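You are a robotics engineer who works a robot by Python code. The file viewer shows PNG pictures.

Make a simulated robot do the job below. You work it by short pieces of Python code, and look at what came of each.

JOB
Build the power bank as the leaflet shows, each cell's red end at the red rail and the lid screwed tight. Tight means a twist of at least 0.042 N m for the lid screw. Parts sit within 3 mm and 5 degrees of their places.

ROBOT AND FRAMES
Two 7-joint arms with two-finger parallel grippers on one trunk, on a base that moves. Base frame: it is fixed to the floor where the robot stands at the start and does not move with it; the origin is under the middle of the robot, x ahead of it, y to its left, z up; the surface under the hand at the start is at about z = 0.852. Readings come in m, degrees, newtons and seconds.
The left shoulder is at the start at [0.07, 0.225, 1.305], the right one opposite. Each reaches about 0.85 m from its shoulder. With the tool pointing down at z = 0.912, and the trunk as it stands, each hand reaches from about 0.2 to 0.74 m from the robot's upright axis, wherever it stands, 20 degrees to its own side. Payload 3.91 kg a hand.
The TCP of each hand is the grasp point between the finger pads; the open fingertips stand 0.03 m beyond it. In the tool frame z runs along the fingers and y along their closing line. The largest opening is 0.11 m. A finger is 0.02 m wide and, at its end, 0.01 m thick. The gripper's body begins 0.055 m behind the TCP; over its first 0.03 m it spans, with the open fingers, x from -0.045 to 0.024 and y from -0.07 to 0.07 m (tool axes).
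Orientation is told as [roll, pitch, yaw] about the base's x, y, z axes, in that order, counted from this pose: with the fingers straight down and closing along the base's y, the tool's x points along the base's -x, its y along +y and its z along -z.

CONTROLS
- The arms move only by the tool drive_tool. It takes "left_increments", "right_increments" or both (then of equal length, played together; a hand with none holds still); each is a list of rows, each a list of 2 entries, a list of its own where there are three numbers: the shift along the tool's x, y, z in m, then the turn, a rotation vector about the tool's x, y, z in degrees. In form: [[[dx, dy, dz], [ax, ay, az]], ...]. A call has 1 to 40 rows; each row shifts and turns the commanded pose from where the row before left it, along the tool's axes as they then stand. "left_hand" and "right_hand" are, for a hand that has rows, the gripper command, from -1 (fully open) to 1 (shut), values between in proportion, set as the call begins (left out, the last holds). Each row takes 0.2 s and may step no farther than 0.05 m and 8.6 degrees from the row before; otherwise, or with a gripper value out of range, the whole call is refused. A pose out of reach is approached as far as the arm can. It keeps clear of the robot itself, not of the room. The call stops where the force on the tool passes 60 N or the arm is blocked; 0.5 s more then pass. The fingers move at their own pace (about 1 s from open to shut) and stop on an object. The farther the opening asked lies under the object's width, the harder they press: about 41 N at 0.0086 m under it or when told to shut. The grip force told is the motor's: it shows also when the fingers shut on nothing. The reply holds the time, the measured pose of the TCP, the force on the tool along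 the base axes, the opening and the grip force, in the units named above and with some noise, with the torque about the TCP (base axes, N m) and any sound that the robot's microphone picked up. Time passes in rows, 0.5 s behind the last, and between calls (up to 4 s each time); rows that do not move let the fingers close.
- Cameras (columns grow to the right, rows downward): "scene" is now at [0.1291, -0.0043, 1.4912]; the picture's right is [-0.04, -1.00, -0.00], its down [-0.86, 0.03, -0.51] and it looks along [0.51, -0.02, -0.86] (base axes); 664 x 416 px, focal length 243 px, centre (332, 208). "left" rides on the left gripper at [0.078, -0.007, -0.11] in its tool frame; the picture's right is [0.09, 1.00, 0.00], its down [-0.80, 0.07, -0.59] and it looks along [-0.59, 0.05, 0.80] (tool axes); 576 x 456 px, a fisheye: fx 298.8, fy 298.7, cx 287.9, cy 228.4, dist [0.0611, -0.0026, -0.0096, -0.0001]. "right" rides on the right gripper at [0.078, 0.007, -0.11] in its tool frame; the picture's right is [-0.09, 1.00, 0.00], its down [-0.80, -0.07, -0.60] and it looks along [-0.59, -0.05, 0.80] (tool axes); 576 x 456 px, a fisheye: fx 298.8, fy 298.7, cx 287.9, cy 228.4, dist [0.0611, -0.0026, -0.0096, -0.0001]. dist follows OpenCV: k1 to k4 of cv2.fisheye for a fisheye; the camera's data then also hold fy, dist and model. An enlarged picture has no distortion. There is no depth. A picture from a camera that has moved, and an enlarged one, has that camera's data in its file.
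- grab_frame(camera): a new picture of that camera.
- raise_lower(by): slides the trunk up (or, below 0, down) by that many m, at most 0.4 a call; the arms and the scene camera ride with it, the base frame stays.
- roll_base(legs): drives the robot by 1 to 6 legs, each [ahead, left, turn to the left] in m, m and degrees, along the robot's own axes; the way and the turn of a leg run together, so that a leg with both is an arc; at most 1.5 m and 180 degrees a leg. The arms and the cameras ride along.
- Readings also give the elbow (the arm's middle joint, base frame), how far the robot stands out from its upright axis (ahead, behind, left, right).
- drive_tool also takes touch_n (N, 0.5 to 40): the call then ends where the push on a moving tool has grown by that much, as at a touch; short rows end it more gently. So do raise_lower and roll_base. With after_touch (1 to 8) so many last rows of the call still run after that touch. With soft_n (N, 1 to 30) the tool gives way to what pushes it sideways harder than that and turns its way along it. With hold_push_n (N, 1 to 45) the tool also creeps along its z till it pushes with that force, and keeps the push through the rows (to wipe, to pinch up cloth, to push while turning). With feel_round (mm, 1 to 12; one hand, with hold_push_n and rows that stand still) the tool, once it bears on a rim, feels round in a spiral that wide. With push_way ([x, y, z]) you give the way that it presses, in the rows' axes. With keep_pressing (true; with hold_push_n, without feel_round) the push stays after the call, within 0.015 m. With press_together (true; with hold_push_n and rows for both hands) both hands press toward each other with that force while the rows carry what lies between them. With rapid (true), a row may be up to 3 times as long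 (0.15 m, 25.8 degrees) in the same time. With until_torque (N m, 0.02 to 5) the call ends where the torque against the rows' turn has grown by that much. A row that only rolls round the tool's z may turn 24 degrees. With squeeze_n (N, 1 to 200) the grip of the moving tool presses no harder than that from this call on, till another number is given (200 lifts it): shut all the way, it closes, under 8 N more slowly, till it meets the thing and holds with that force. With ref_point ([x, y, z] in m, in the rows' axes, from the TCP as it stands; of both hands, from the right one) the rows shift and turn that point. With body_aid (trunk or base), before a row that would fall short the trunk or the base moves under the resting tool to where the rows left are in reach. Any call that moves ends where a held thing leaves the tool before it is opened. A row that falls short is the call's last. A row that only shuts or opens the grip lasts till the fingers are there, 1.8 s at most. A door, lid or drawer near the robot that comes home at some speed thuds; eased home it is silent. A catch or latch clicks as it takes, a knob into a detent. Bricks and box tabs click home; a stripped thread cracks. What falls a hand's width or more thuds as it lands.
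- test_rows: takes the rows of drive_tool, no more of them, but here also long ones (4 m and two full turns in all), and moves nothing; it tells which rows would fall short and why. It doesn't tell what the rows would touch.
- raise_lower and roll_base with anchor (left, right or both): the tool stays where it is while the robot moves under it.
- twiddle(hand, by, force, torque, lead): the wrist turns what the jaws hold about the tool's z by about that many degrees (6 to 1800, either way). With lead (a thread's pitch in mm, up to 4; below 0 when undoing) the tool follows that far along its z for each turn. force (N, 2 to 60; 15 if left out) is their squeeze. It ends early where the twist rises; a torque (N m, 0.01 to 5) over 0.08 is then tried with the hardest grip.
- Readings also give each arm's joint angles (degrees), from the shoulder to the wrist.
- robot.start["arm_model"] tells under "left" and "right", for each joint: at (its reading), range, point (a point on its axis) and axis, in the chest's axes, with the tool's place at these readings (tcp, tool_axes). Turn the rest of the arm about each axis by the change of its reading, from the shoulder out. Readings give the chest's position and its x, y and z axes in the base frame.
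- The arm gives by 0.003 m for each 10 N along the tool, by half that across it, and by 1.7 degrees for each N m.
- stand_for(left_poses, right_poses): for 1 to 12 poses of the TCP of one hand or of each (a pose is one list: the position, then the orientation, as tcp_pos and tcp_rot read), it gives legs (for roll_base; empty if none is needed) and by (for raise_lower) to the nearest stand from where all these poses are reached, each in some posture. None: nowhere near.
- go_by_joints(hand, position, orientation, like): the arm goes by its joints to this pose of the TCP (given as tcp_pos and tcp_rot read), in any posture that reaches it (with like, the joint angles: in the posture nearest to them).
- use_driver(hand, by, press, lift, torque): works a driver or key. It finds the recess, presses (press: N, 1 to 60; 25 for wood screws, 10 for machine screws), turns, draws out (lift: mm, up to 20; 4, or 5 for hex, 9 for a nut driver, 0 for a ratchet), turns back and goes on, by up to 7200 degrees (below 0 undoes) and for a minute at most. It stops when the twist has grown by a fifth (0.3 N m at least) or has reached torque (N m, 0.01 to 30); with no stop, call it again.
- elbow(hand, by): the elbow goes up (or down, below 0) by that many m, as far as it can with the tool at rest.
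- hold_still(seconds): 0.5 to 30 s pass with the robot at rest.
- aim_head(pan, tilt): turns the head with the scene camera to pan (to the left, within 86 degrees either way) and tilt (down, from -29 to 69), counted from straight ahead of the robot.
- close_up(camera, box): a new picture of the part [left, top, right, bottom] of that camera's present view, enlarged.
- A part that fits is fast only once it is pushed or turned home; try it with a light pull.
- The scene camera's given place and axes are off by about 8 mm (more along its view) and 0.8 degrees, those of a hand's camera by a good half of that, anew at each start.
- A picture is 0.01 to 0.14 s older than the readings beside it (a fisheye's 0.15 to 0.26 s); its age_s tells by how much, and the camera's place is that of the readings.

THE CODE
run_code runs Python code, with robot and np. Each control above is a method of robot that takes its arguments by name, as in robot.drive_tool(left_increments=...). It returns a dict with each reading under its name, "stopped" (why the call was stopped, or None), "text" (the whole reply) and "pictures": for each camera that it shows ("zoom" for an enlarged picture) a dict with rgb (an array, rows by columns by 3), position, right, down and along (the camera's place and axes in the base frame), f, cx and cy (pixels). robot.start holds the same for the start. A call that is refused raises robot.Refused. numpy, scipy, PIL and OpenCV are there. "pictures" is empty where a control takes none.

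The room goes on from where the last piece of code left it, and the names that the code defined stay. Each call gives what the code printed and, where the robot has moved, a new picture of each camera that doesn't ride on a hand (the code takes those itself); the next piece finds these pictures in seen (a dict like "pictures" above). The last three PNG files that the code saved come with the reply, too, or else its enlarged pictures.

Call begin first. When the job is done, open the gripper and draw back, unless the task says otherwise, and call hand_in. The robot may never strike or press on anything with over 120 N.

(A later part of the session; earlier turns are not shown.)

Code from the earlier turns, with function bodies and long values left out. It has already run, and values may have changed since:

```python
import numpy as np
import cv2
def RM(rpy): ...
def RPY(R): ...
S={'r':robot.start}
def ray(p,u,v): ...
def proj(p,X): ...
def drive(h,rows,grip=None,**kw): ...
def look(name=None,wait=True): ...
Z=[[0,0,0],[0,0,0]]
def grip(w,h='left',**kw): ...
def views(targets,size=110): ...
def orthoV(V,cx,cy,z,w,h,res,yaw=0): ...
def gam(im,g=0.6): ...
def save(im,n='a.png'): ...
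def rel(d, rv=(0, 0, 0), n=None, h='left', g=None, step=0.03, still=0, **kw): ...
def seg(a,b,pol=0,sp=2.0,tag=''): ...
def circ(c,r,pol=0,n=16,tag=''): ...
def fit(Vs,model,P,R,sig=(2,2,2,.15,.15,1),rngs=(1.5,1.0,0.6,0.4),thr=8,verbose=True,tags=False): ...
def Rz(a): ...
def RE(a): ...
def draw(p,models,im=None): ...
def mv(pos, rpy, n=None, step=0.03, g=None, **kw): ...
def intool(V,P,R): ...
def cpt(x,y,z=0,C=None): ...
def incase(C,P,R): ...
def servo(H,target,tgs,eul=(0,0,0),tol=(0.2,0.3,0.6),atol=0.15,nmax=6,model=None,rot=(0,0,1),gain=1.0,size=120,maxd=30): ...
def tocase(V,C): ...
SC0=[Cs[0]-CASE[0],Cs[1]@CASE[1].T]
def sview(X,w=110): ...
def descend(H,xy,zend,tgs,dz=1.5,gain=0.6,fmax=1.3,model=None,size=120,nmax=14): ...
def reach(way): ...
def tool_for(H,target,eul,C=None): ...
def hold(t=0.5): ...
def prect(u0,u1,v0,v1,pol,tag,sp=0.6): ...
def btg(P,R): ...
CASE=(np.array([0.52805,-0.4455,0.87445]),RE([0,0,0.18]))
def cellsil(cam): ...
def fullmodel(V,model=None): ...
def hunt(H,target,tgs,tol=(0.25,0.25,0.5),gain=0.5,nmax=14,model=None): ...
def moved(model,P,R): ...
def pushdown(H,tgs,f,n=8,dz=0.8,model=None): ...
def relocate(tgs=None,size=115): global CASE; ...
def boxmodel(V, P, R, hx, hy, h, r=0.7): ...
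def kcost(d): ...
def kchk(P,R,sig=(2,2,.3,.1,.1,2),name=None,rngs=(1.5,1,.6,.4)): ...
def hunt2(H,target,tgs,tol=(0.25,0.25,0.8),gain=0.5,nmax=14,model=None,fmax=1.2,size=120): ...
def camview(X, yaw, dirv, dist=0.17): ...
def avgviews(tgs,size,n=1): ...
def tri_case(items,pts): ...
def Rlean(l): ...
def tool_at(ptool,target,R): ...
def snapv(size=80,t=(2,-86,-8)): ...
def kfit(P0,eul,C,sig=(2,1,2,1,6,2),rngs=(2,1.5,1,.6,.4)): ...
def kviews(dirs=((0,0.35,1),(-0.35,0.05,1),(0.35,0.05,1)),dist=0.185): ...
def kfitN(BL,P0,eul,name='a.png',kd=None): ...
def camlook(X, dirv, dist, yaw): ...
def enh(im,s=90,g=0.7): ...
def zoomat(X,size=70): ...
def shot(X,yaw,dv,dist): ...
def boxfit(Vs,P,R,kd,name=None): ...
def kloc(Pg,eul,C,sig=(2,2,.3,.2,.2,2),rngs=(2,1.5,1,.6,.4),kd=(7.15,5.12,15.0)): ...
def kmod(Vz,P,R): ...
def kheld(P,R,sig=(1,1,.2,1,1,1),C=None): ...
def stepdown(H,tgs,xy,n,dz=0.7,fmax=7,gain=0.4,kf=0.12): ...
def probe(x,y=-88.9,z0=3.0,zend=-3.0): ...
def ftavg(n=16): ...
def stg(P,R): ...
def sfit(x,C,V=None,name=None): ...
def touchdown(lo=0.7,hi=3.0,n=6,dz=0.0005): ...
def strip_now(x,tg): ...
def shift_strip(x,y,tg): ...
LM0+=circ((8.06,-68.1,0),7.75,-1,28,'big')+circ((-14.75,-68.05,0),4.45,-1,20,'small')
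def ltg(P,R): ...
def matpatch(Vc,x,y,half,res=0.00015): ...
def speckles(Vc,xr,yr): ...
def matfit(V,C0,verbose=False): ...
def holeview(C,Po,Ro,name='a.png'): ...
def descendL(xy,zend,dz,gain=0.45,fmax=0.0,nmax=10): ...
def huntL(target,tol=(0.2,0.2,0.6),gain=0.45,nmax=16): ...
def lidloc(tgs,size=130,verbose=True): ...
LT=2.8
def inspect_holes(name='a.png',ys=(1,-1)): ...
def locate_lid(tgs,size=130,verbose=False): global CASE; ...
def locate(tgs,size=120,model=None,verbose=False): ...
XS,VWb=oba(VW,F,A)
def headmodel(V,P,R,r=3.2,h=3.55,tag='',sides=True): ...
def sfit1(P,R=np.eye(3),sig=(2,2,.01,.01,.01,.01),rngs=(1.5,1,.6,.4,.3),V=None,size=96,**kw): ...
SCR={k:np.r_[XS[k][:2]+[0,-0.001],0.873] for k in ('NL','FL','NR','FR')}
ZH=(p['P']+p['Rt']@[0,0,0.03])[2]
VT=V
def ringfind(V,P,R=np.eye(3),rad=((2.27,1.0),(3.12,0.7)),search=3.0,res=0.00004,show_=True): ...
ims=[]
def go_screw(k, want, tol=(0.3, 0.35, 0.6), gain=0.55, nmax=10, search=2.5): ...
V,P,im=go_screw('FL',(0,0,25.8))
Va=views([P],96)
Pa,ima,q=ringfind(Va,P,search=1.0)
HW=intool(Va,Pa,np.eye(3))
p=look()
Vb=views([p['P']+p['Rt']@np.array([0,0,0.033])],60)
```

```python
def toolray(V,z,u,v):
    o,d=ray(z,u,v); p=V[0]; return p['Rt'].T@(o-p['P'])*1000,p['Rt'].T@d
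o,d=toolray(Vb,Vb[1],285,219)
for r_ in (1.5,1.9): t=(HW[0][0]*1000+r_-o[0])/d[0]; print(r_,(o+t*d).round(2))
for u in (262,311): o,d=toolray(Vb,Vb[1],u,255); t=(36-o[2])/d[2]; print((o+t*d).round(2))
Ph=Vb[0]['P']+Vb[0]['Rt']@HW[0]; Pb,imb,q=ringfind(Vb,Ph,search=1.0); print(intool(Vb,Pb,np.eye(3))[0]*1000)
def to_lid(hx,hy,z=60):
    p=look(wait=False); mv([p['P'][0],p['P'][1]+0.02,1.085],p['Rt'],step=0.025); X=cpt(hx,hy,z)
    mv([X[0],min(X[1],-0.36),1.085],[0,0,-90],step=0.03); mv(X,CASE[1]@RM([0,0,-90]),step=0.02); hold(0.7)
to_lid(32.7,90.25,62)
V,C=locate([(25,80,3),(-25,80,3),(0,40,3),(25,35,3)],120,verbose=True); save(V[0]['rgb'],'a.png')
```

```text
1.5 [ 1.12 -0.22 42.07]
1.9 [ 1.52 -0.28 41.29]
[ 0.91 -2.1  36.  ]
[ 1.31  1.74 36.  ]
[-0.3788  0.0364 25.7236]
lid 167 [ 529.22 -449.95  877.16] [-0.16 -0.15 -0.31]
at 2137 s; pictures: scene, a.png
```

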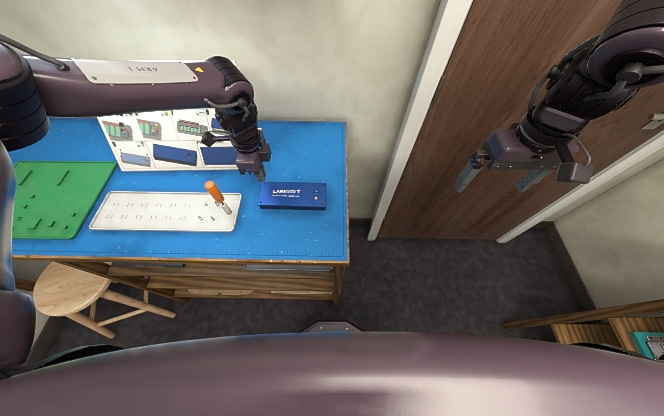

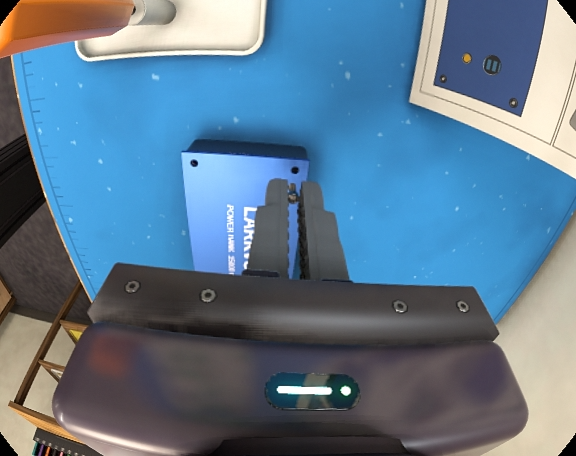

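```python
HWt=(np.array([-0.00038,-0.0001,0.0417]),RM([0,0,-90]).T)
def tgh(hx,hy): return [(hx,hy,3),(-hx,hy,3),(0,40,3),(-hx*0.8,50,3),(hx,50,3)] if hy>0 else [(hx,hy,3),(-hx,hy,3),(0,-68,3),(hx*0.8,-35,3),(-hx*0.8,-35,3)]
def lidshow(C,hx,hy,size=60,extra=()):
    Vz=views([cpt(hx,hy,LT+2,C)],96); z=Vz[1]; u,v=np.clip(proj(z,cpt(hx,hy,LT+3,C))[0].astype(int),120,455)
    im=draw(z,[(LM0,cpt(0,0,LT,C),C[1])]+list(extra))
    return np.hstack([cv2.resize(x[v-120:v+120,u-120:u+120],None,fx=2.5,fy=2.5,interpolation=cv2.INTER_CUBIC) for x in (gam(z['rgb'],0.8),im)])
hx,hy=32.7,90.25; TG=tgh(hx,hy)
V,C,Po,Ro=servo(HWt,(hx,hy,LT+7),TG,rot=(1,1,0),gain=0.8,atol=0.35,nmax=3,tol=(0.6,0.6,2),size=110)
V,C,Po,Ro=descend(HWt,(hx,hy),LT+1.5,TG,dz=2,gain=0.5,fmax=1.1,nmax=6,size=110)
save(lidshow(C,hx,hy,extra=[(circ((0,0,0),1.7,0,12),Po,Ro)]),'a.png')
```

```text
0 obj [31.03 89.2  21.83] [-0.11 -0.11 -0.26] case dev [ 0.1 -0.8 -0.4] F [-0.3, -0.22, -0.22]
1 obj [33.27 91.56 11.17] [-0.1  -0.21 -0.19] case dev [ 0.2 -0.7 -0.8] F [0.05, 0.25, 0.13]
2 obj [33.62 90.88 10.23] [-0.07 -0.15 -0.21] case dev [-0.4  0.2 -1.5] F [0.01, -0.13, -0.31]
3 obj [32.59 90.4  10.24] [-0.1  -0.11 -0.25] case dev [ 0.4 -0.7 -0. ] F [0.55, 0.1, -0.16]
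0 obj [32.58 90.43 10.21] [-0.09 -0.1  -0.23] case dev [ 0.2 -0.5 -0.1] F [0.14, -0.13, 0.08]
1 obj [32.96 90.36  8.64] [-0.1  -0.11 -0.26] case dev [0.1 0.3 0.5] F [0.1, -0.05, -0.01]
2 obj [32.4  90.05  6.33] [-0.18 -0.13 -0.22] case dev [-0.2  0.   0.3] F [-0.07, -0.21, -0.08]
3 obj [32.75 90.5   4.7 ] [-0.08 -0.17 -0.25] case dev [-0.4  0.2  0.2] F [-0.05, 0.29, 0.36]
4 obj [32.07 90.91  3.9 ] [-0.11 -0.12 -0.27] case dev [ 0.2 -0.4 -0.1] F [-0.25, 0.21, -0.33]
at 2146 s; pictures: scene, a.png
```

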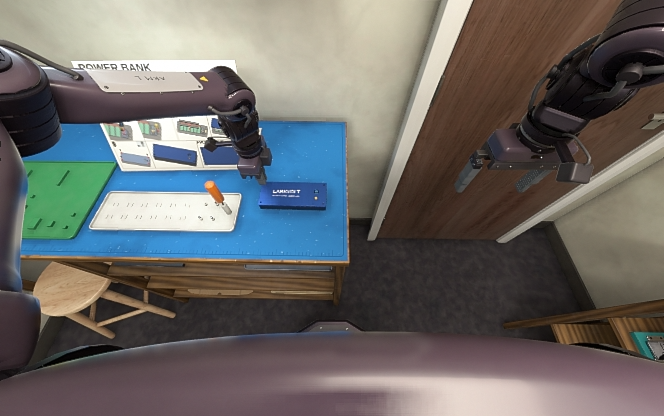

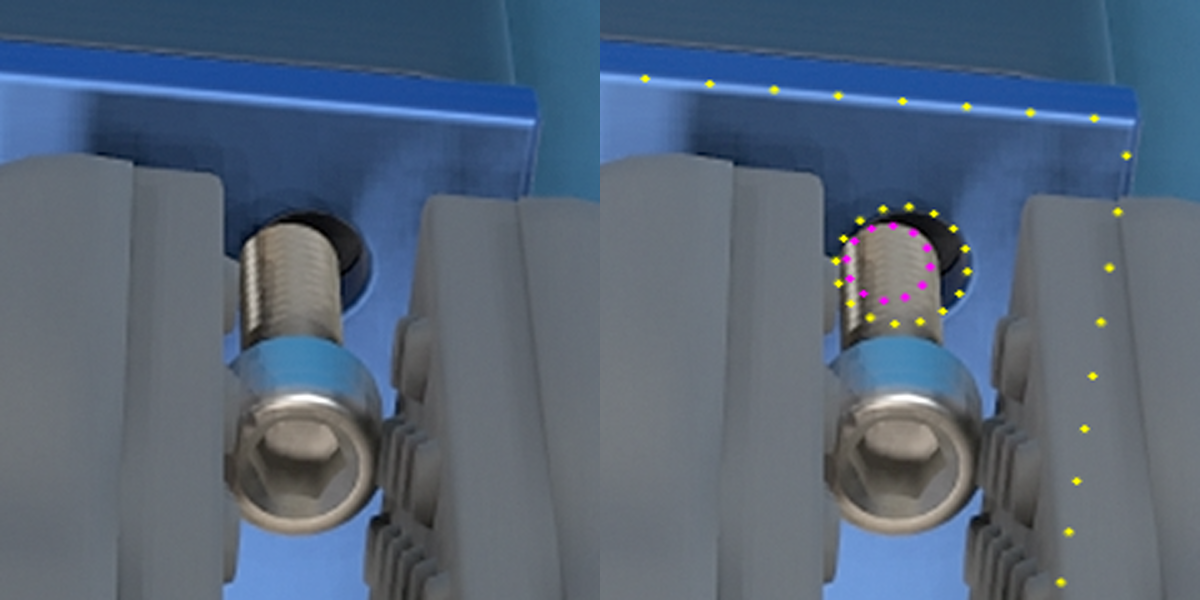

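```python
def insert(H,hx,hy,TG,zmin=-9.0,n=22,fstop=1.6):
    for i in range(n):
        V,C=locate(TG,110); p=V[0]; Po,Ro=p['P']+p['Rt']@H[0],p['Rt']@H[1]; a,e=incase(C,Po,Ro); F=np.array(S['r']['left_mean force']); print(i,(a-[hx,hy,0]).round(2),F)
        if a[2]<zmin: break
        ex=np.array([hx,hy])-a[:2]
        if F[2]>fstop:
            if a[2]<LT-1.2: break
            rel([0,0,0.0012]); continue      # on the lid's top: lift and try again
        if a[2]>LT-0.8: dz=-0.9 if np.linalg.norm(ex)<0.6 or a[2]>LT+1.6 else 0.0; d=np.clip(ex*0.45,-.5,.5)
        else: dz=-0.9; d=np.clip(ex*0.25+0.15*np.where(abs(F[:2])>0.6,F[:2],0),-.4,.4)
        r=rel(C[1]@np.r_[d,dz]/1000)
        if r['stopped']: break
    return V,C,Po,Ro
V,C,Po,Ro=insert(HWt,hx+0.15,hy,TG)
save(lidshow(C,hx,hy),'a.png')
```

```text
0 [-0.79  0.72  3.93] [ 0.16  0.04 -0.11]
1 [ 0.03 -0.62  4.02] [-0.02 -0.07 -0.49]
2 [ 0.29 -0.16  3.27] [ 0.09  0.01 -0.05]
3 [0.67 0.18 2.6 ] [ 0.3   0.2  -0.14]
4 [0.56 0.27 2.57] [ 0.   -0.24 -0.15]
5 [0.62 0.23 2.63] [ 0.4  -0.14 -0.47]
6 [-0.15 -0.2   2.95] [-0.03 -0.25  0.12]
7 [0.17 0.3  2.03] [-0.08  0.07  0.33]
8 [-0.58 -0.43  0.29] [ 0.08 -0.2   0.25]
9 [-0.18  0.06 -0.36] [ 0.33  0.23 -0.15]
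10 [-0.01 -0.41 -1.2 ] [-0.27 -0.08  0.08]
11 [-0.29 -0.52 -2.73] [0.37 0.26 0.5 ]
12 [ 0.05 -0.73 -3.49] [-0.06  0.48  0.22]
13 [-0.18 -0.28 -5.08] [2.1  0.16 0.09]
14 [ 0.21 -0.17 -5.65] [-2.45 -1.38 -0.25]
15 [ 0.17 -0.15 -5.7 ] [-2.44 -0.99 -0.12]
16 [ 0.27 -0.13 -5.69] [-1.23  0.36  1.89]
at 2163 s; pictures: scene, a.png
```

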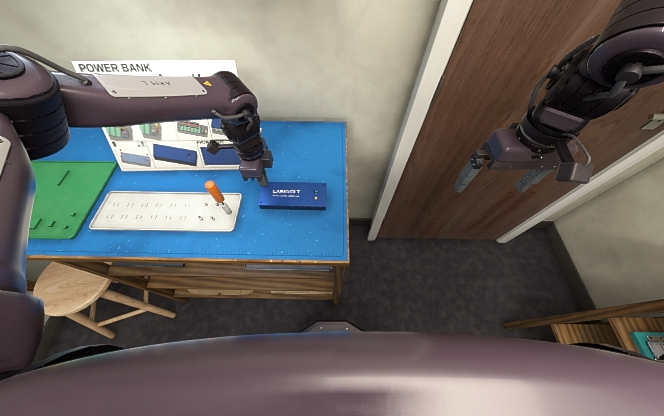

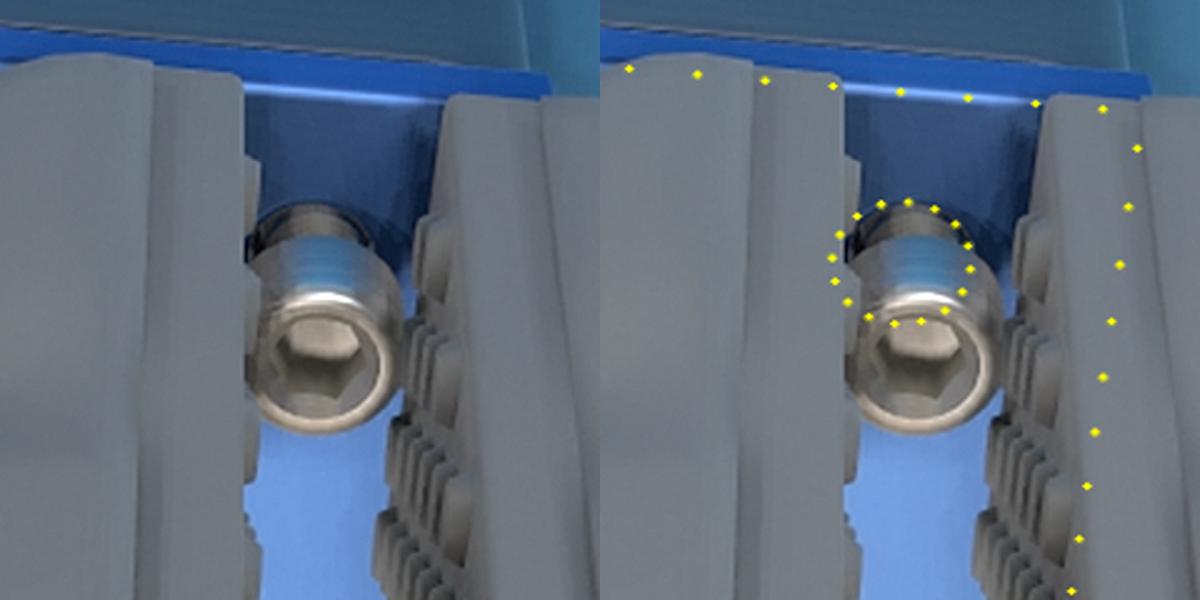

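```python
def release_screw():
    rel([0,0,0.0004]); grip(0.012); hold(0.5); rel([0,0,0.025],n=4)
def to_screws(k,z=0.95):
    p=look(wait=False); mv([p['P'][0],min(p['P'][1],-0.36),1.085],p['Rt'],step=0.025); mv([SCR[k][0],-0.17,1.085],[0,0,-90]); mv([SCR[k][0],-0.175,z],[0,0,-90],step=0.025)
def take_screw(k):
    grip(0.016); mv([SCR[k][0],SCR[k][1],0.915],[0,0,-90],step=0.015); hold(0.5)
    go_screw(k,(0,0,35),tol=(0.6,0.6,1.5),nmax=3,search=4.0)
    V,P,im=go_screw(k,(0,0,26.3),tol=(0.4,0.4,0.6))
    drive('left',[Z],1.0,squeeze_n=6); hold(0.5); drive('left',[Z,Z],1.0,squeeze_n=18); hold(0.5); print(S['r']['left_opening'],S['r']['left_mean force'])
    Va=views([P],96); Pa,ima,q=ringfind(Va,P,search=1.0); H=intool(Va,Pa,np.eye(3)); print('in tool',H[0]*1000)
    rel([0,0,0.004],n=4); rel([0,0,0.006],n=4); rel([0,0,0.02],n=3)
    p=look(); Vb=views([p['P']+p['Rt']@np.array([0,0,0.033])],96)
    tip=H[0]+H[1]@np.array([0,0,-0.016]); save(draw(Vb[1],[(circ((0,0,0),1.7,0,12),Vb[0]['P']+Vb[0]['Rt']@tip,np.eye(3))]),'b.png')
    return (tip,H[1])
release_screw(); V,C=locate(TG,110); a=lidshow(C,hx,hy); save(a,'a.png')
to_screws('NL'); HWt=take_screw('NL'); print(HWt[0]*1000)
```

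```text
0 head in tool [-0.13  1.48 43.5 ] q 2.42 [-0.25, 0.12, 0.01] [ -0.   -0.5 -90.4]
1 head in tool [-0.41 -0.35 34.02] q 2.27 [-0.07, -0.14, 0.15] [ -0.   -0.5 -90.4]
0 head in tool [-0.45 -0.35 34.03] q 1.82 [0.06, 0.38, -0.22] [ -0.   -0.5 -90.4]
1 head in tool [-0.95  1.18 27.14] q 1.79 [-0.07, -0.29, -0.18] [ -0.   -0.4 -90.4]
2 head in tool [ 0.01 -0.07 25.65] q 1.76 [0.26, -0.16, 0.33] [ -0.1  -0.5 -90.4]
3 head in tool [ 0.03 -0.14 25.66] q 1.76 [-0.05, 0.11, 0.09] [ -0.1  -0.5 -90.4]
4 head in tool [-0.01 -0.09 25.66] q 1.77 [0.19, -0.31, 0.05] [ -0.1  -0.5 -90.4]
5 head in tool [ 0.03 -0.13 25.66] q 1.77 [0.24, -0.1, -0.42] [ -0.1  -0.5 -90.4]
6 head in tool [-0.71 -0.15 27.53] q 1.75 [0.09, -0.11, 0.6] [ -0.1  -0.5 -90.4]
7 head in tool [ 0.22 -0.15 27.57] q 1.75 [-0.29, -0.18, 0.2] [ -0.1  -0.5 -90.4]
8 head in tool [-0.07  0.89 26.67] q 1.75 [0.0, -0.03, -0.23] [ -0.1  -0.5 -90.4]
9 head in tool [-0.26 -0.21 26.63] q 1.76 [-0.52, 0.05, 0.27] [ -0.1  -0.5 -90.4]
0.0057 [0.02, -0.72, 2.38]
in tool [-0.1516  0.0446 27.2775]
[-0.0108  0.0194 43.2768]
at 2196 s; pictures: scene, a.png, b.png
```

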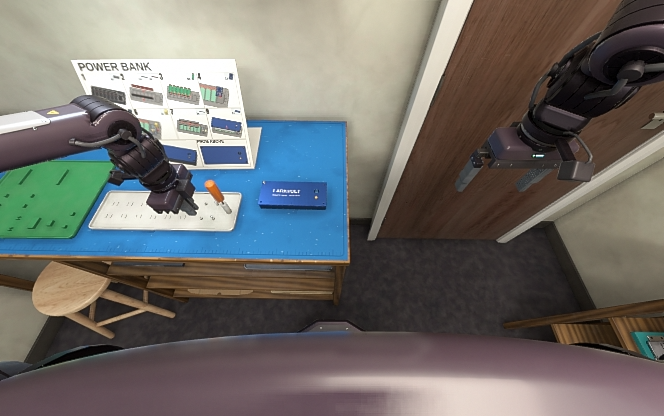

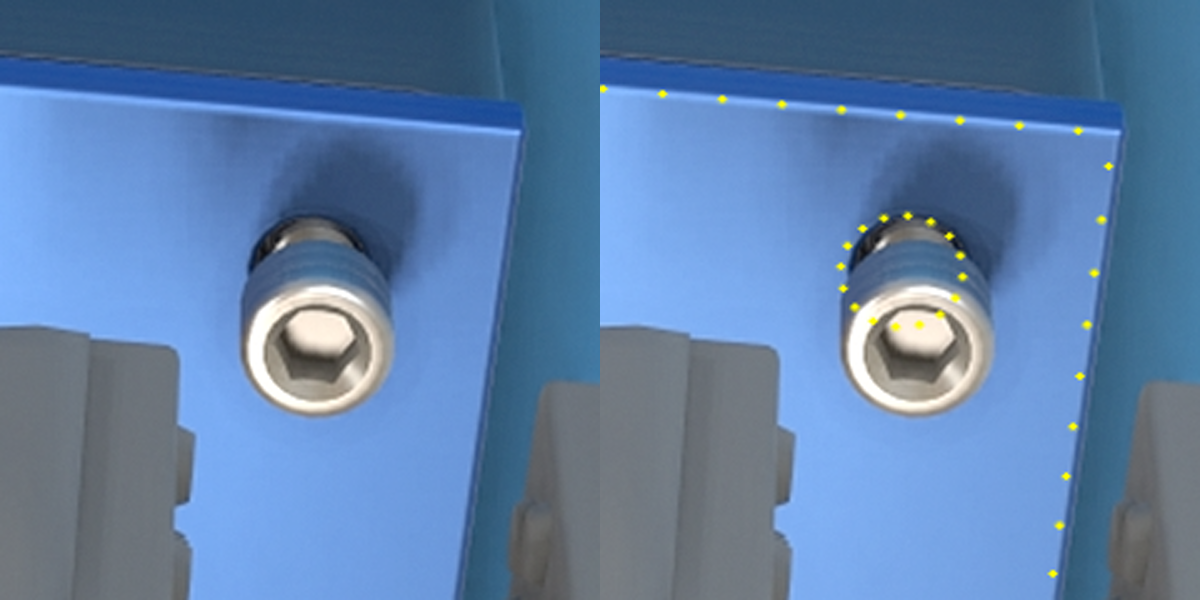

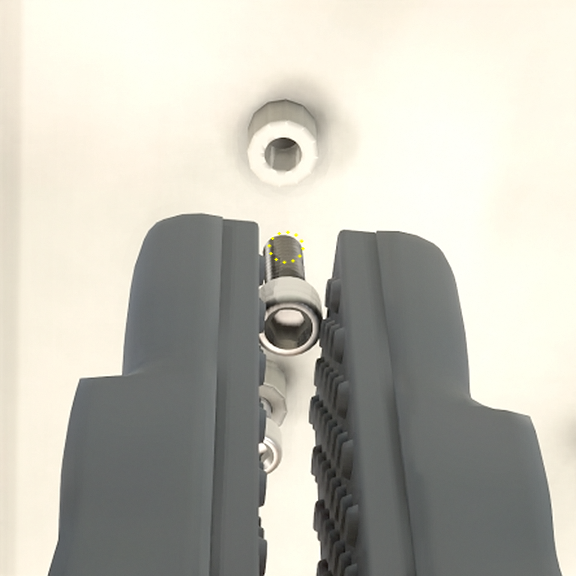

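```python
def tipfit(H):
    p=look(); P=p['P']+p['Rt']@H[0]; R=p['Rt']@H[1]; V=views([P+R[:,2]*0.004],96); P=V[0]['P']+V[0]['Rt']@H[0]; R=V[0]['Rt']@H[1]
    o=R.T@(V[0]['position']-P); a=np.arctan2(o[1],o[0]); m=[]
    for t in np.radians(np.arange(-60,61,8)): m.append((np.array([1.72*np.cos(a+t),1.72*np.sin(a+t),0])/1000,np.array([-np.sin(a+t),np.cos(a+t),0]),0,'tip'))
    for s in (1,-1): m+=seg([1.93*np.cos(a+s*np.pi/2),1.93*np.sin(a+s*np.pi/2),1],[1.93*np.cos(a+s*np.pi/2),1.93*np.sin(a+s*np.pi/2),4],0,0.5,'s%d'%s)
    P1,R1=fit([V],m,P,R,sig=(1,1,.01,.01,.01,.01),rngs=(.8,.5,.3),verbose=False,tags=True); h=intool(V,P1,R)
    print('tip',(h[0]*1000).round(2)); u,v=proj(V[1],P1)[0].astype(int)
    return (h[0],H[1]),cv2.resize(draw(V[1],[(m[::2],P1,R1)])[v-40:v+120,u-80:u+80],(600,600),interpolation=cv2.INTER_CUBIC)
def holeoff(hx,hy,TG):
    V,C=locate(TG,110); Vz=views([cpt(hx,hy,LT,C)],96); Vz=[Vz[0]]+Vz[1:]
    P,im,q=ringfind(Vz,cpt(hx,hy,LT,C),C[1],rad=((2.68,1.0),),search=1.2); a=incase(C,P,C[1])[0]; print('hole at',a,round(q,2)); return a,cv2.resize(im,(600,600))
def put_screw(H,hx,hy):
    TG=tgh(hx,hy)
    servo(H,(hx,hy,LT+13),TG,rot=(1,1,0),gain=0.8,atol=0.45,nmax=2,tol=(0.8,0.8,2),size=110,maxd=40)
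    a,im=holeoff(hx,hy,TG); a[:2]=np.array([hx,hy])+np.clip(a[:2]-[hx,hy],-0.5,0.5)
    descend(H,a[:2],LT+1.6,TG,dz=2.5,gain=0.5,fmax=1.1,nmax=8,size=110)
    V,C,Po,Ro=insert(H,a[0],a[1],TG); return V,C,Po,im
HWt,a=tipfit(HWt)
hx,hy=-32.7,-90.25; to_lid(hx,hy,66); V,C,Po,b=put_screw(HWt,hx,hy)
save(np.hstack([a,b]),'b.png'); save(lidshow(C,hx,hy),'a.png')
```

```text
{'s-1': (0.01, 7), 's1': (0.12, 7), 'tip': (0.0, 16)}
tip [-0.36 -0.17 43.28]
0 obj [-33.92 -92.13  21.76] [ 0.45 -0.16  0.33] case dev [-0.2  1.4 -0.3] F [0.07, 0.2, -0.08]
1 obj [-32.75 -90.84  18.02] [ 0.06 -0.14  0.34] case dev [0.6 1.2 0.4] F [-0.32, -0.02, 0.07]
2 obj [-32.6  -89.73  15.95] [-0.11 -0.25  0.31] case dev [-0.5  0.1 -0. ] F [-0.16, -0.34, 0.04]
hole at [-32.94 -90.01   2.8 ] 1.69
0 obj [-32.59 -89.72  15.99] [-0.07 -0.23  0.3 ] case dev [-0.2  0.1 -0.1] F [-0.18, -0.35, 0.22]
1 obj [-32.37 -88.74  13.62] [-0.05 -0.19  0.33] case dev [ 0.2 -0.3 -0.2] F [0.23, -0.18, 0.03]
2 obj [-33.4  -89.96  10.89] [-0.05 -0.19  0.29] case dev [ 0.4  0.7 -0. ] F [-0.16, -0.17, 0.04]
3 obj [-32.23 -89.9    7.98] [-0.08 -0.25  0.31] case dev [0.1 0.1 0.1] F [0.27, 0.4, -0.34]
4 obj [-32.72 -90.24   5.87] [-0.01 -0.12  0.47] case dev [-0.2  0.2  0.3] F [-0.03, -0.02, 0.05]
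5 obj [-33.2  -89.43   4.06] [-0.04 -0.25  0.31] case dev [ 0.  -0.7  0.2] F [-0.13, 0.06, -0.07]
0 [-0.33  0.47  4.03] [-0.09 -0.11  0.04]
1 [-0.27  0.48  4.14] [-0.16 -0.13 -0.19]
2 [0.19 0.32 2.34] [-0.07 -0.03 -0.18]
3 [0.27 0.37 2.24] [-0.39  0.18  1.72]
4 [-0.9   0.55  2.81] [ 0.08  0.53 -0.14]
5 [-0.38 -0.64  2.88] [-0.21  0.   -0.39]
6 [0.07 0.   3.49] [ 0.13 -0.13 -0.29]
7 [0.38 0.01 2.28] [ 0.05  0.2  -0.08]
8 [-0.21 -0.22  0.76] [0.18 0.29 0.36]
9 [-0.2  -0.26  0.04] [ 0.04 -0.35 -0.1 ]
10 [-0.15 -0.16 -0.65] [ 0.59  0.37 -0.23]
11 [ 0.11 -0.34 -1.48] [-0.05  0.03 -0.28]
12 [-0.23 -0.38 -2.41] [ 1.32 -0.46  0.27]
13 [-0.1   0.41 -3.12] [ 0.42 -1.21  0.08]
14 [ 0.32  0.22 -5.15] [ 0.33 -0.63 -0.13]
15 [ 0.12  0.05 -6.18] [-0.35  1.07 -0.79]
16 [ 0.12  0.06 -6.19] [-0.4   0.91  1.38]
17 [ 0.16  0.01 -6.28] [-0.64  0.27  4.42]
at 2233 s; pictures: scene, b.png, a.png
```

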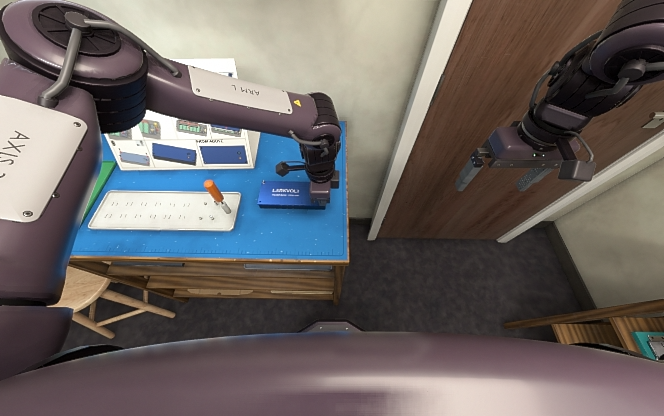

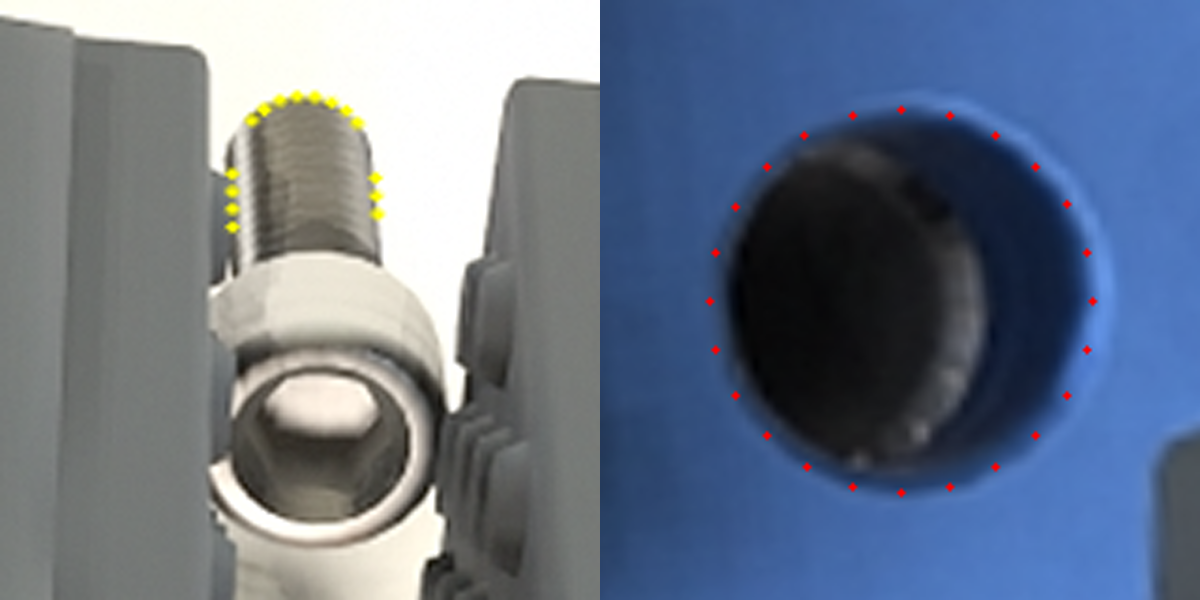

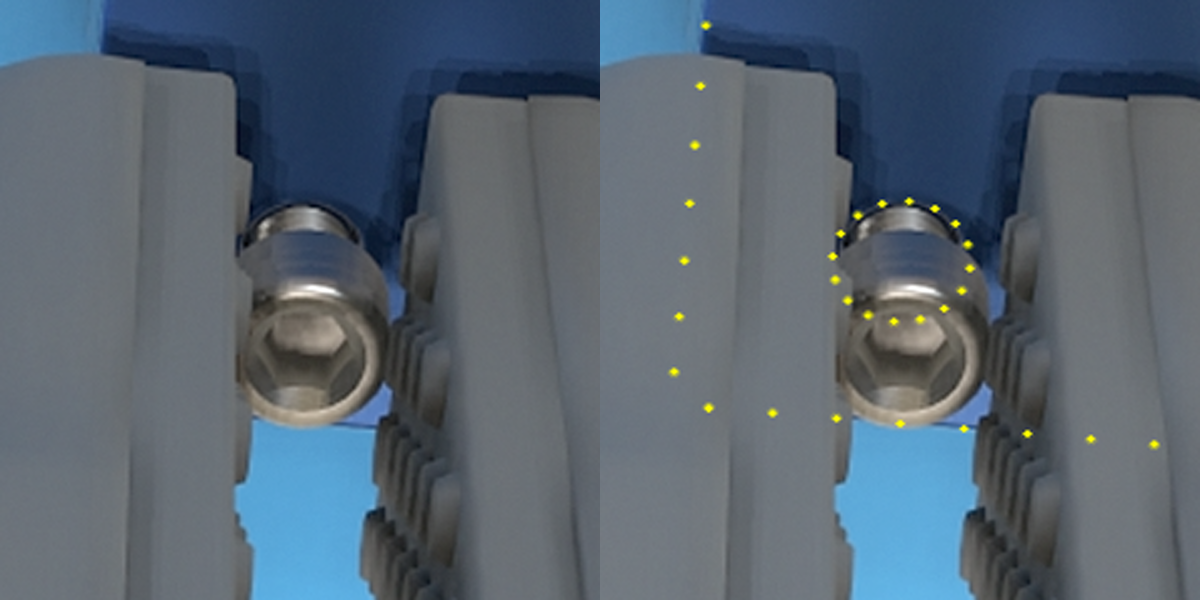

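```python
release_screw()
RLs=RE([-20,0,0])@RM([0,0,-90])
def take_screw_lean(k):
    grip(0.016); X=SCR[k]
    mv(X+[0,0.035,0.05]-RLs@[0,0,0.03],RLs,step=0.02); mv(X+[0,0.003,0.012]-RLs@[0,0,0.03],RLs,step=0.01); hold(0.5)
    go_screw(k,(0,0,35),tol=(0.8,0.8,1.5),nmax=3,search=4.0)
    V,P,im=go_screw(k,(0,0,26.8),tol=(0.8,0.35,0.7))
    drive('left',[Z],1.0,squeeze_n=6); hold(0.5); drive('left',[Z,Z],1.0,squeeze_n=18); hold(0.5); print(S['r']['left_opening'],S['r']['left_mean force'])
    Va=views([P],96); Pa,ima,q=ringfind(Va,P,search=1.0); H=intool(Va,Pa,np.eye(3)); print('in tool',H[0]*1000)
    Vs=sview(np.array([0.47,-0.24,0.94])+SC0[0],130); save(Vs[0]['rgb'],'c.png')
    rel([0,0,0.004],n=4); rel([0,0,0.006],n=4); rel([0,0.02,0.02],n=3)
    return (H[0]+H[1]@np.array([0,0,-0.016]),H[1])
to_screws('FR',0.97)
print(reach([(SCR['FR']+[0,0.035,0.05]-RLs@[0,0,0.03],RLs),(SCR['FR']-RLs@[0,0,0.027],RLs),(SCR['NR']-RLs@[0,0,0.027],RLs)]))
```

```text
every row is in reach
at 2243 s; pictures: scene
```

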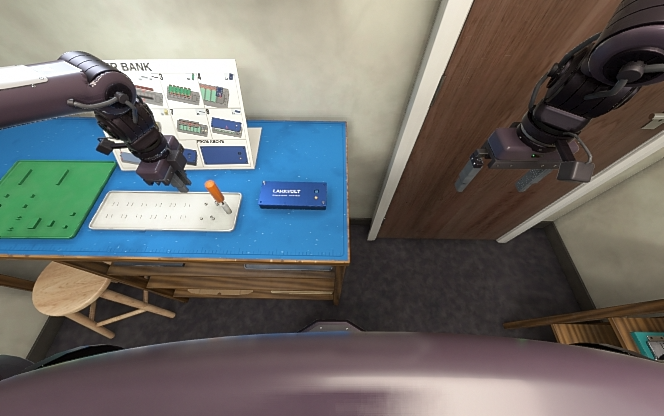

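```python
SCR['FR']=np.array([0.4995,-0.2265,ZH]); HWt=take_screw_lean('FR'); HWt,a=tipfit(HWt); save(a,'a.png')
```

```text
0 head in tool [ 2.94 -0.98 42.42] q 1.93 [0.08, -0.01, -0.38] [ -0.1 -20.4 -90. ]
1 head in tool [ 0.58 -0.19 36.12] q 1.92 [-0.14, -0.14, 0.1] [ -0.1 -20.5 -90. ]
0 head in tool [ 0.52 -0.26 36.2 ] q 1.5 [-0.17, 0.06, 0.36] [ -0.1 -20.5 -90. ]
1 head in tool [ 0.6   0.67 27.16] q 1.52 [0.03, -0.25, 0.16] [ -0.1 -20.5 -90. ]
2 head in tool [-0.09 -0.67 27.3 ] q 1.57 [-0.08, -0.11, 0.28] [ -0.1 -20.5 -90. ]
3 head in tool [-0.04 -0.69 27.28] q 1.57 [-0.1, 0.16, 0.13] [ -0.1 -20.5 -90. ]
4 head in tool [-0.8   0.23 26.66] q 1.53 [-0.08, -0.06, 0.52] [ -0.1 -20.5 -89.9]
0.006 [-0.03, 0.13, -0.02]
in tool [ 0.1579  0.863  27.0221]
{'s-1': (0.05, 7), 's1': (-0.09, 7), 'tip': (0.02, 16)}
tip [ 5.01  0.23 42.29]
at 2260 s; pictures: scene, c.png, a.png
```

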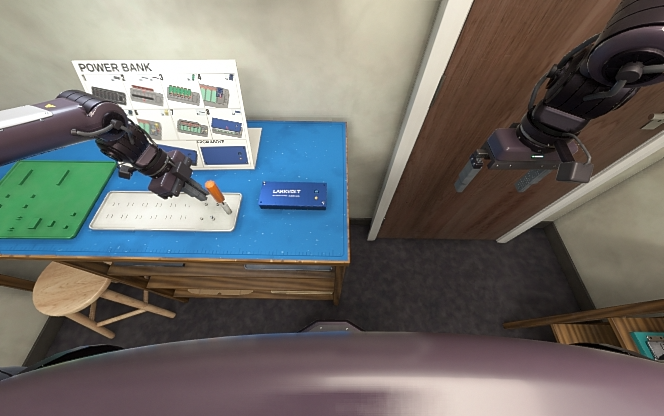

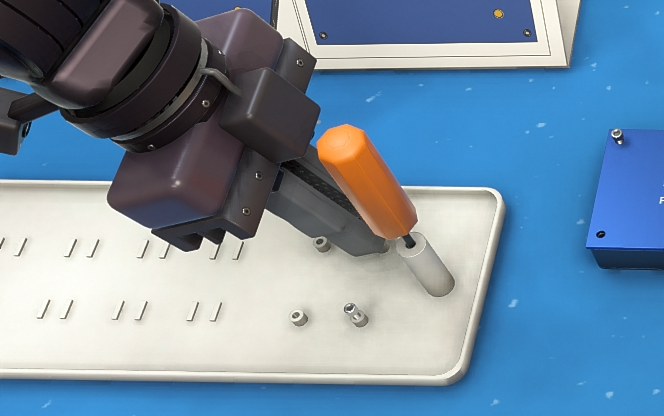

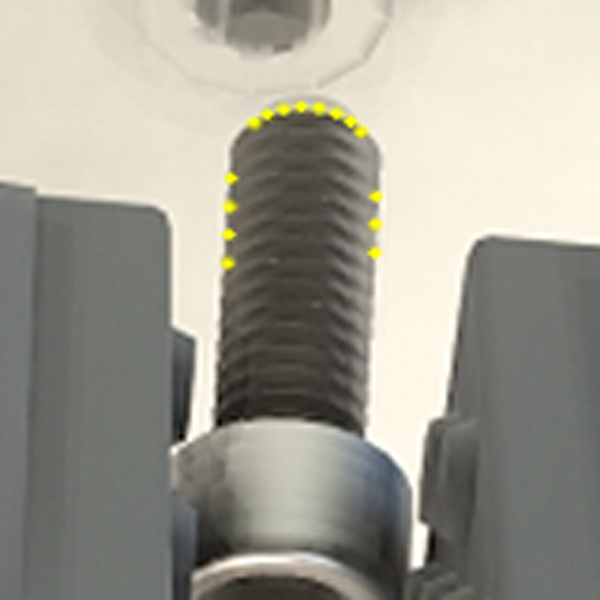

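```python
HWt=(np.array([0.00535,0.0002,0.0420]),HWt[1])
def put_screw2(H,hx,hy,yaw=0,zmin=-3.3,TG=None):
    TG=tgh(hx,hy) if TG is None else TG; eul=(0,0,yaw)
    p=look(wait=False); mv([p['P'][0],p['P'][1]+0.02,1.10],p['Rt'],step=0.025)
    P,R=tool_for(H,(hx,hy,26),eul); mv([P[0]+(0.03 if yaw else 0),min(P[1],-0.40),1.10],R if yaw==0 else Rz(yaw/2)@p['Rt'],step=0.03)
    if yaw: mv([P[0]+0.02,-0.40,1.08],R); mv([P[0]+0.02,-0.38,0.97],R,step=0.02)
    mv(P,R,step=0.02); hold(0.7)
    servo(H,(hx,hy,LT+11),TG,eul=eul,rot=(1,1,0),gain=0.8,atol=0.6,nmax=2,tol=(0.8,0.8,2),size=110,maxd=40)
    a,im=holeoff(hx,hy,TG); a[:2]=np.array([hx,hy])+np.clip(a[:2]-[hx,hy],-0.4,0.4)
    descend(H,a[:2],LT+1.6,TG,dz=2.5,gain=0.5,fmax=1.1,nmax=8,size=110)
    V,C,Po,Ro=insert(H,a[0],a[1],TG,zmin=zmin); return V,C,Po,im
hx,hy=32.7,-90.25; V,C,Po,b=put_screw2(HWt,hx,hy)
save(b,'b.png'); save(lidshow(C,hx,hy),'a.png')
```

```text
0 obj [ 32.74 -88.87  27.92] [-0.05 -0.11 -0.49] case dev [ 0.  -0.7  0.3] F [-0.15, -0.1, 0.43]
1 obj [ 32.09 -90.55  16.24] [-0.05 -0.08 -0.48] case dev [-0.  -0.   0.3] F [0.22, -0.03, 0.26]
2 obj [ 32.35 -90.49  14.38] [-0.04 -0.07 -0.47] case dev [0.  0.4 0.1] F [0.19, -0.07, -0.22]
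hole at [ 32.66 -90.37   2.8 ] 1.53
0 obj [ 32.41 -90.46  14.43] [-0.06 -0.08 -0.47] case dev [0.  0.1 0.1] F [-0.2, -0.23, -0.01]
1 obj [ 31.6  -90.37  11.5 ] [-0.03 -0.05 -0.48] case dev [-0.2 -0.4  0.2] F [-0.21, -0.2, 0.0]
2 obj [ 32.11 -90.33   9.34] [-0.07 -0.06 -0.46] case dev [-0.6  0.4 -0.2] F [0.26, 0.24, -0.15]
3 obj [ 32.31 -90.26   6.5 ] [-0.05 -0.06 -0.47] case dev [ 0.2 -0.4  0. ] F [0.17, 0.03, -0.41]
4 obj [ 32.58 -91.32   4.56] [-0.04 -0.06 -0.47] case dev [ 0.2 -0.1  0.3] F [-0.07, 0.29, 0.18]
0 [-0.05 -0.94  4.57] [0.   0.53 0.3 ]
1 [0.17 0.28 3.78] [-0.09  0.08 -0.03]
2 [-0.28 -0.57  2.65] [-0.12  0.26  0.12]
3 [0.   0.57 2.82] [ 0.12 -0.32  0.17]
4 [0.01 0.39 2.56] [-0.94  0.23  3.58]
5 [0.1  0.39 2.64] [-0.82 -0.18  2.55]
6 [-0.19  0.69  2.71] [-0.15  0.21 -0.1 ]
7 [0.03 0.53 3.69] [-0.08 -0.06  0.11]
8 [-0.37 -0.26  3.41] [-0.01  0.21 -0.46]
9 [-0.35 -0.23  3.46] [ 0.05  0.39 -0.12]
10 [ 0.22 -0.1   2.16] [-0.09  0.05  0.17]
11 [ 0.44 -0.09  1.37] [ 0.03 -0.29 -0.16]
12 [ 0.77 -0.88  0.74] [-0.23  0.17 -0.28]
13 [ 0.01  0.13 -0.06] [ 0.09 -0.2   0.28]
14 [ 0.37  0.07 -0.39] [-0.35  0.03  3.  ]
at 2291 s; pictures: scene, b.png, a.png
```

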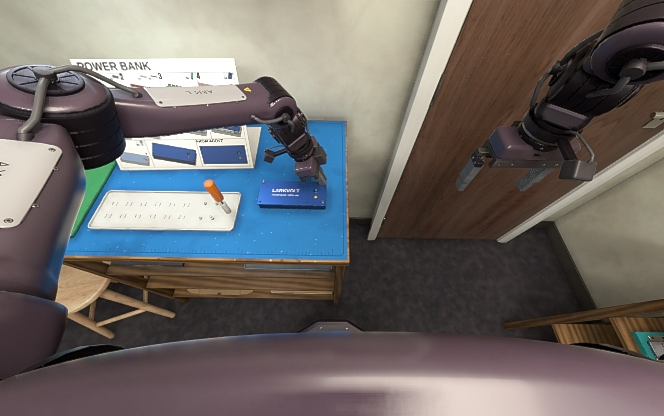

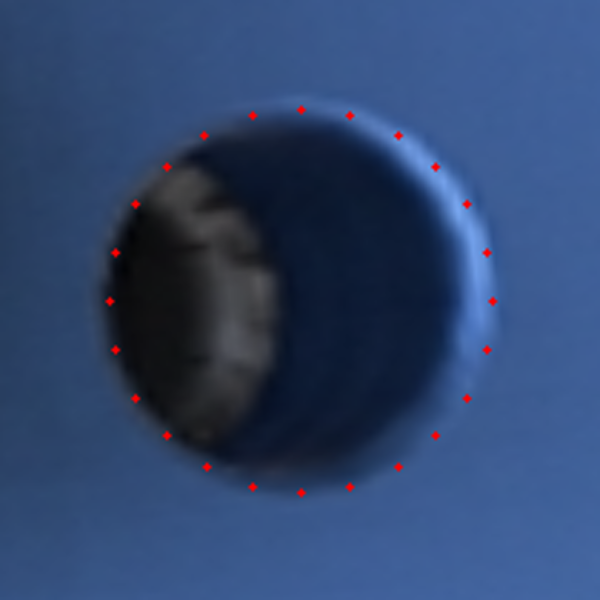

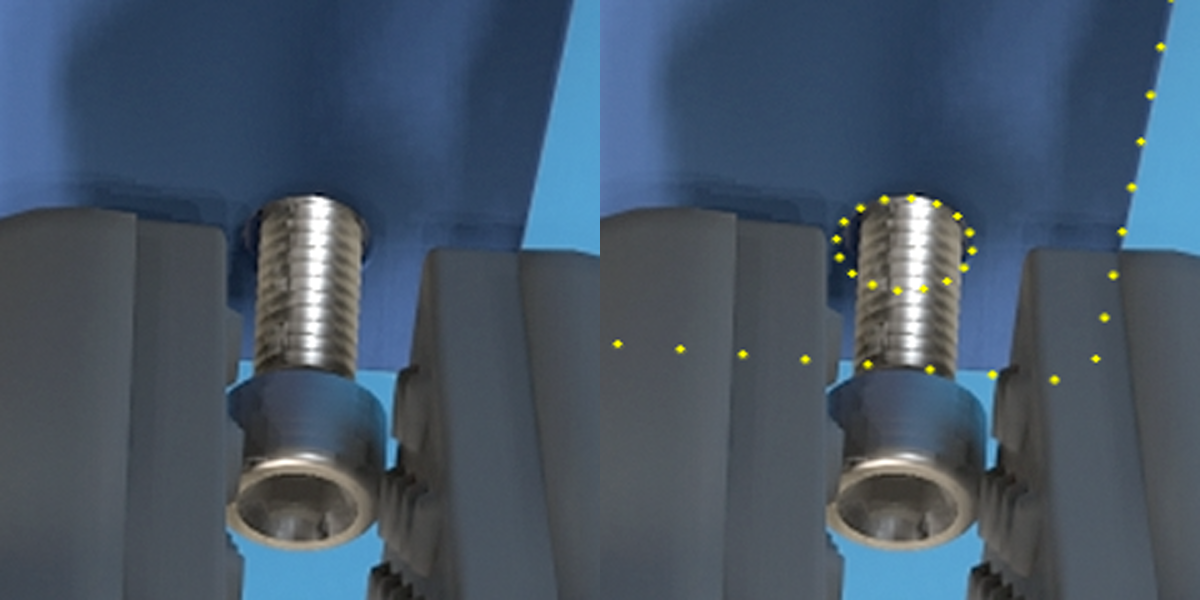

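```python
TG=tgh(32.7,-90.25)
rel([0,0,0.001]); 
V,C=locate(TG,110); p=V[0]; a,e=incase(C,p['P']+p['Rt']@HWt[0],p['Rt']@HWt[1]); print(a,e,S['r']['left_mean force'])
rel([-0.0003,-0.0004,0])
V,C,Po,Ro=insert(HWt,32.6,-90.6,TG,zmin=-3.3,n=10)
Vz=views([cpt(32.7,-90.25,LT,C)],96); save(Vz[0]['rgb'],'a.png'); print(len(Vz))
save(Vz[-1]['rgb'],'b.png')
```

```text
[ 33.11 -90.37  -0.41] [-0.24 -0.13 -0.64] [-0.48, -0.11, 3.04]
0 [ 0.42 -0.72 -0.63] [0.24 0.36 3.25]
2
at 2293 s; pictures: scene, a.png, b.png
```

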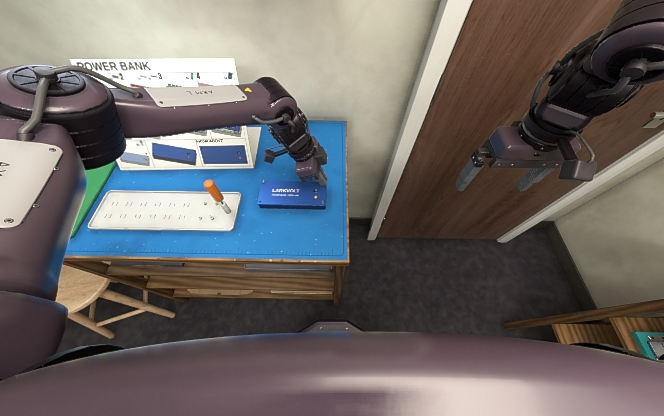

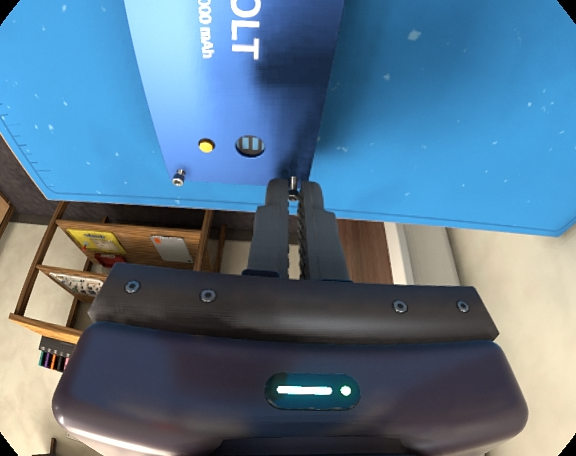

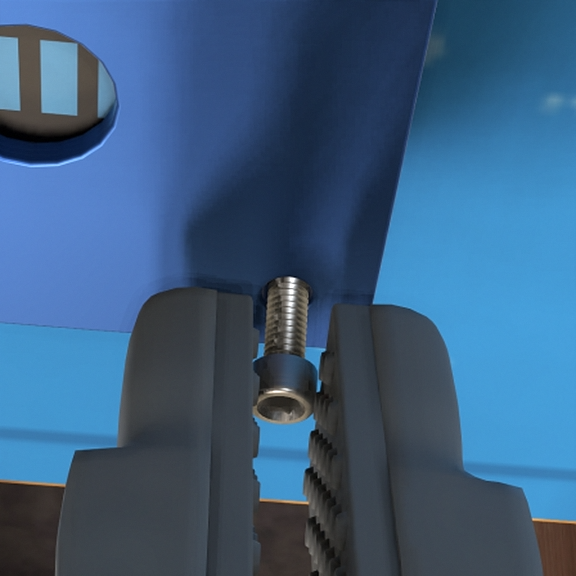

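```python
for i in range(3):
    rel([0,0,0.001])
    V,C=locate(TG,110); p=V[0]; a,e=incase(C,p['P']+p['Rt']@HWt[0],p['Rt']@HWt[1]); print(a,e,S['r']['left_mean force'],S['r']['left_tcp_pos'])
    if S['r']['left_mean force'][2]<1: break
Vz=views([cpt(32.7,-90.25,LT,C)],96); save(Vz[-1]['rgb'],'b.png')
```

```text
[ 32.   -91.02  -0.32] [-0.28 -0.11 -0.59] [0.24, -0.86, -0.04] [0.5594, -0.5286, 0.9161]
at 2295 s; pictures: scene, b.png
```

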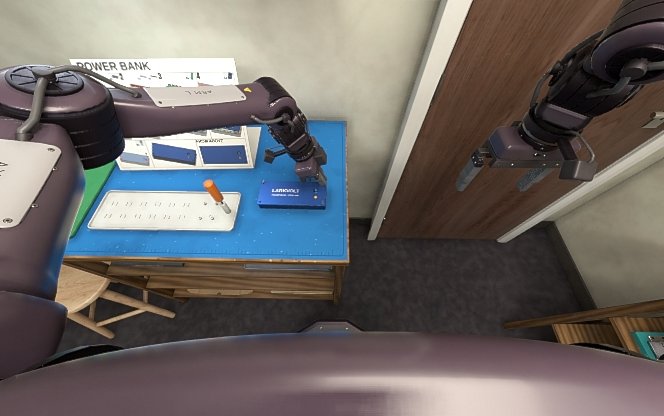

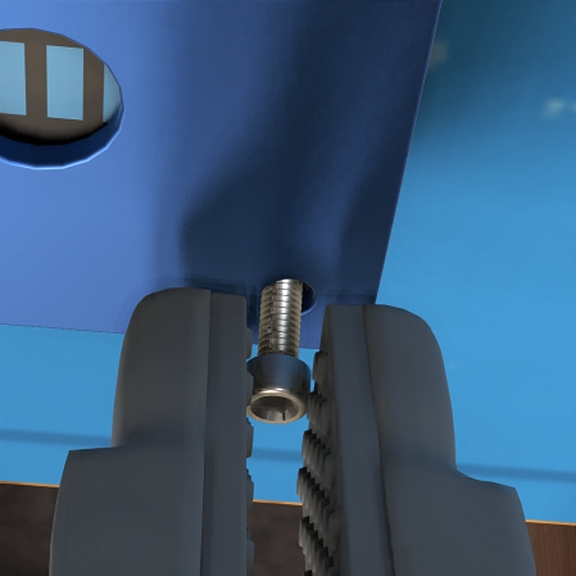

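```python
def where(H,TG):
    V,C=locate(TG,110); p=V[0]; a,e=incase(C,p['P']+p['Rt']@H[0],p['Rt']@H[1]); F=np.array(S['r']['left_mean force']); print(a.round(2),e.round(1),F); return a,F,C
rel([0.0004,0,0.0003]); a,F,C=where(HWt,TG)
for i in range(6):
    ex=np.array([32.65,-90.9])-a[:2]
    d=np.clip(ex*0.4,-.3,.3); dz=-0.6 if np.linalg.norm(ex)<0.45 else 0
    rel(C[1]@np.r_[d,dz]/1000); a,F,C=where(HWt,TG)
    if F[2]>1.6 or a[2]<-3: break
Vz=views([cpt(32.7,-90.25,LT,C)],96); save(Vz[-1]['rgb'],'b.png')
```

```text
[ 33.23 -91.88  -0.25] [-0.2 -0.1 -0.6] [ 0.03  0.38 -0.17]
[ 33.28 -91.95  -0.22] [-0.2 -0.1 -0.6] [-0.13 -0.07  0.12]
[ 32.54 -90.99   0.1 ] [-0.2 -0.1 -0.6] [ 0.09  0.12 -0.08]
[ 32.55 -91.01   0.04] [-0.2 -0.1 -0.6] [-0.14 -0.13  0.02]
[ 32.17 -90.37  -0.54] [-0.3  0.  -0.7] [-0.3  -1.01  1.18]
[ 32.24 -90.24  -0.54] [-0.3  0.  -0.7] [-0.01 -0.99  2.  ]
at 2301 s; pictures: scene, b.png
```

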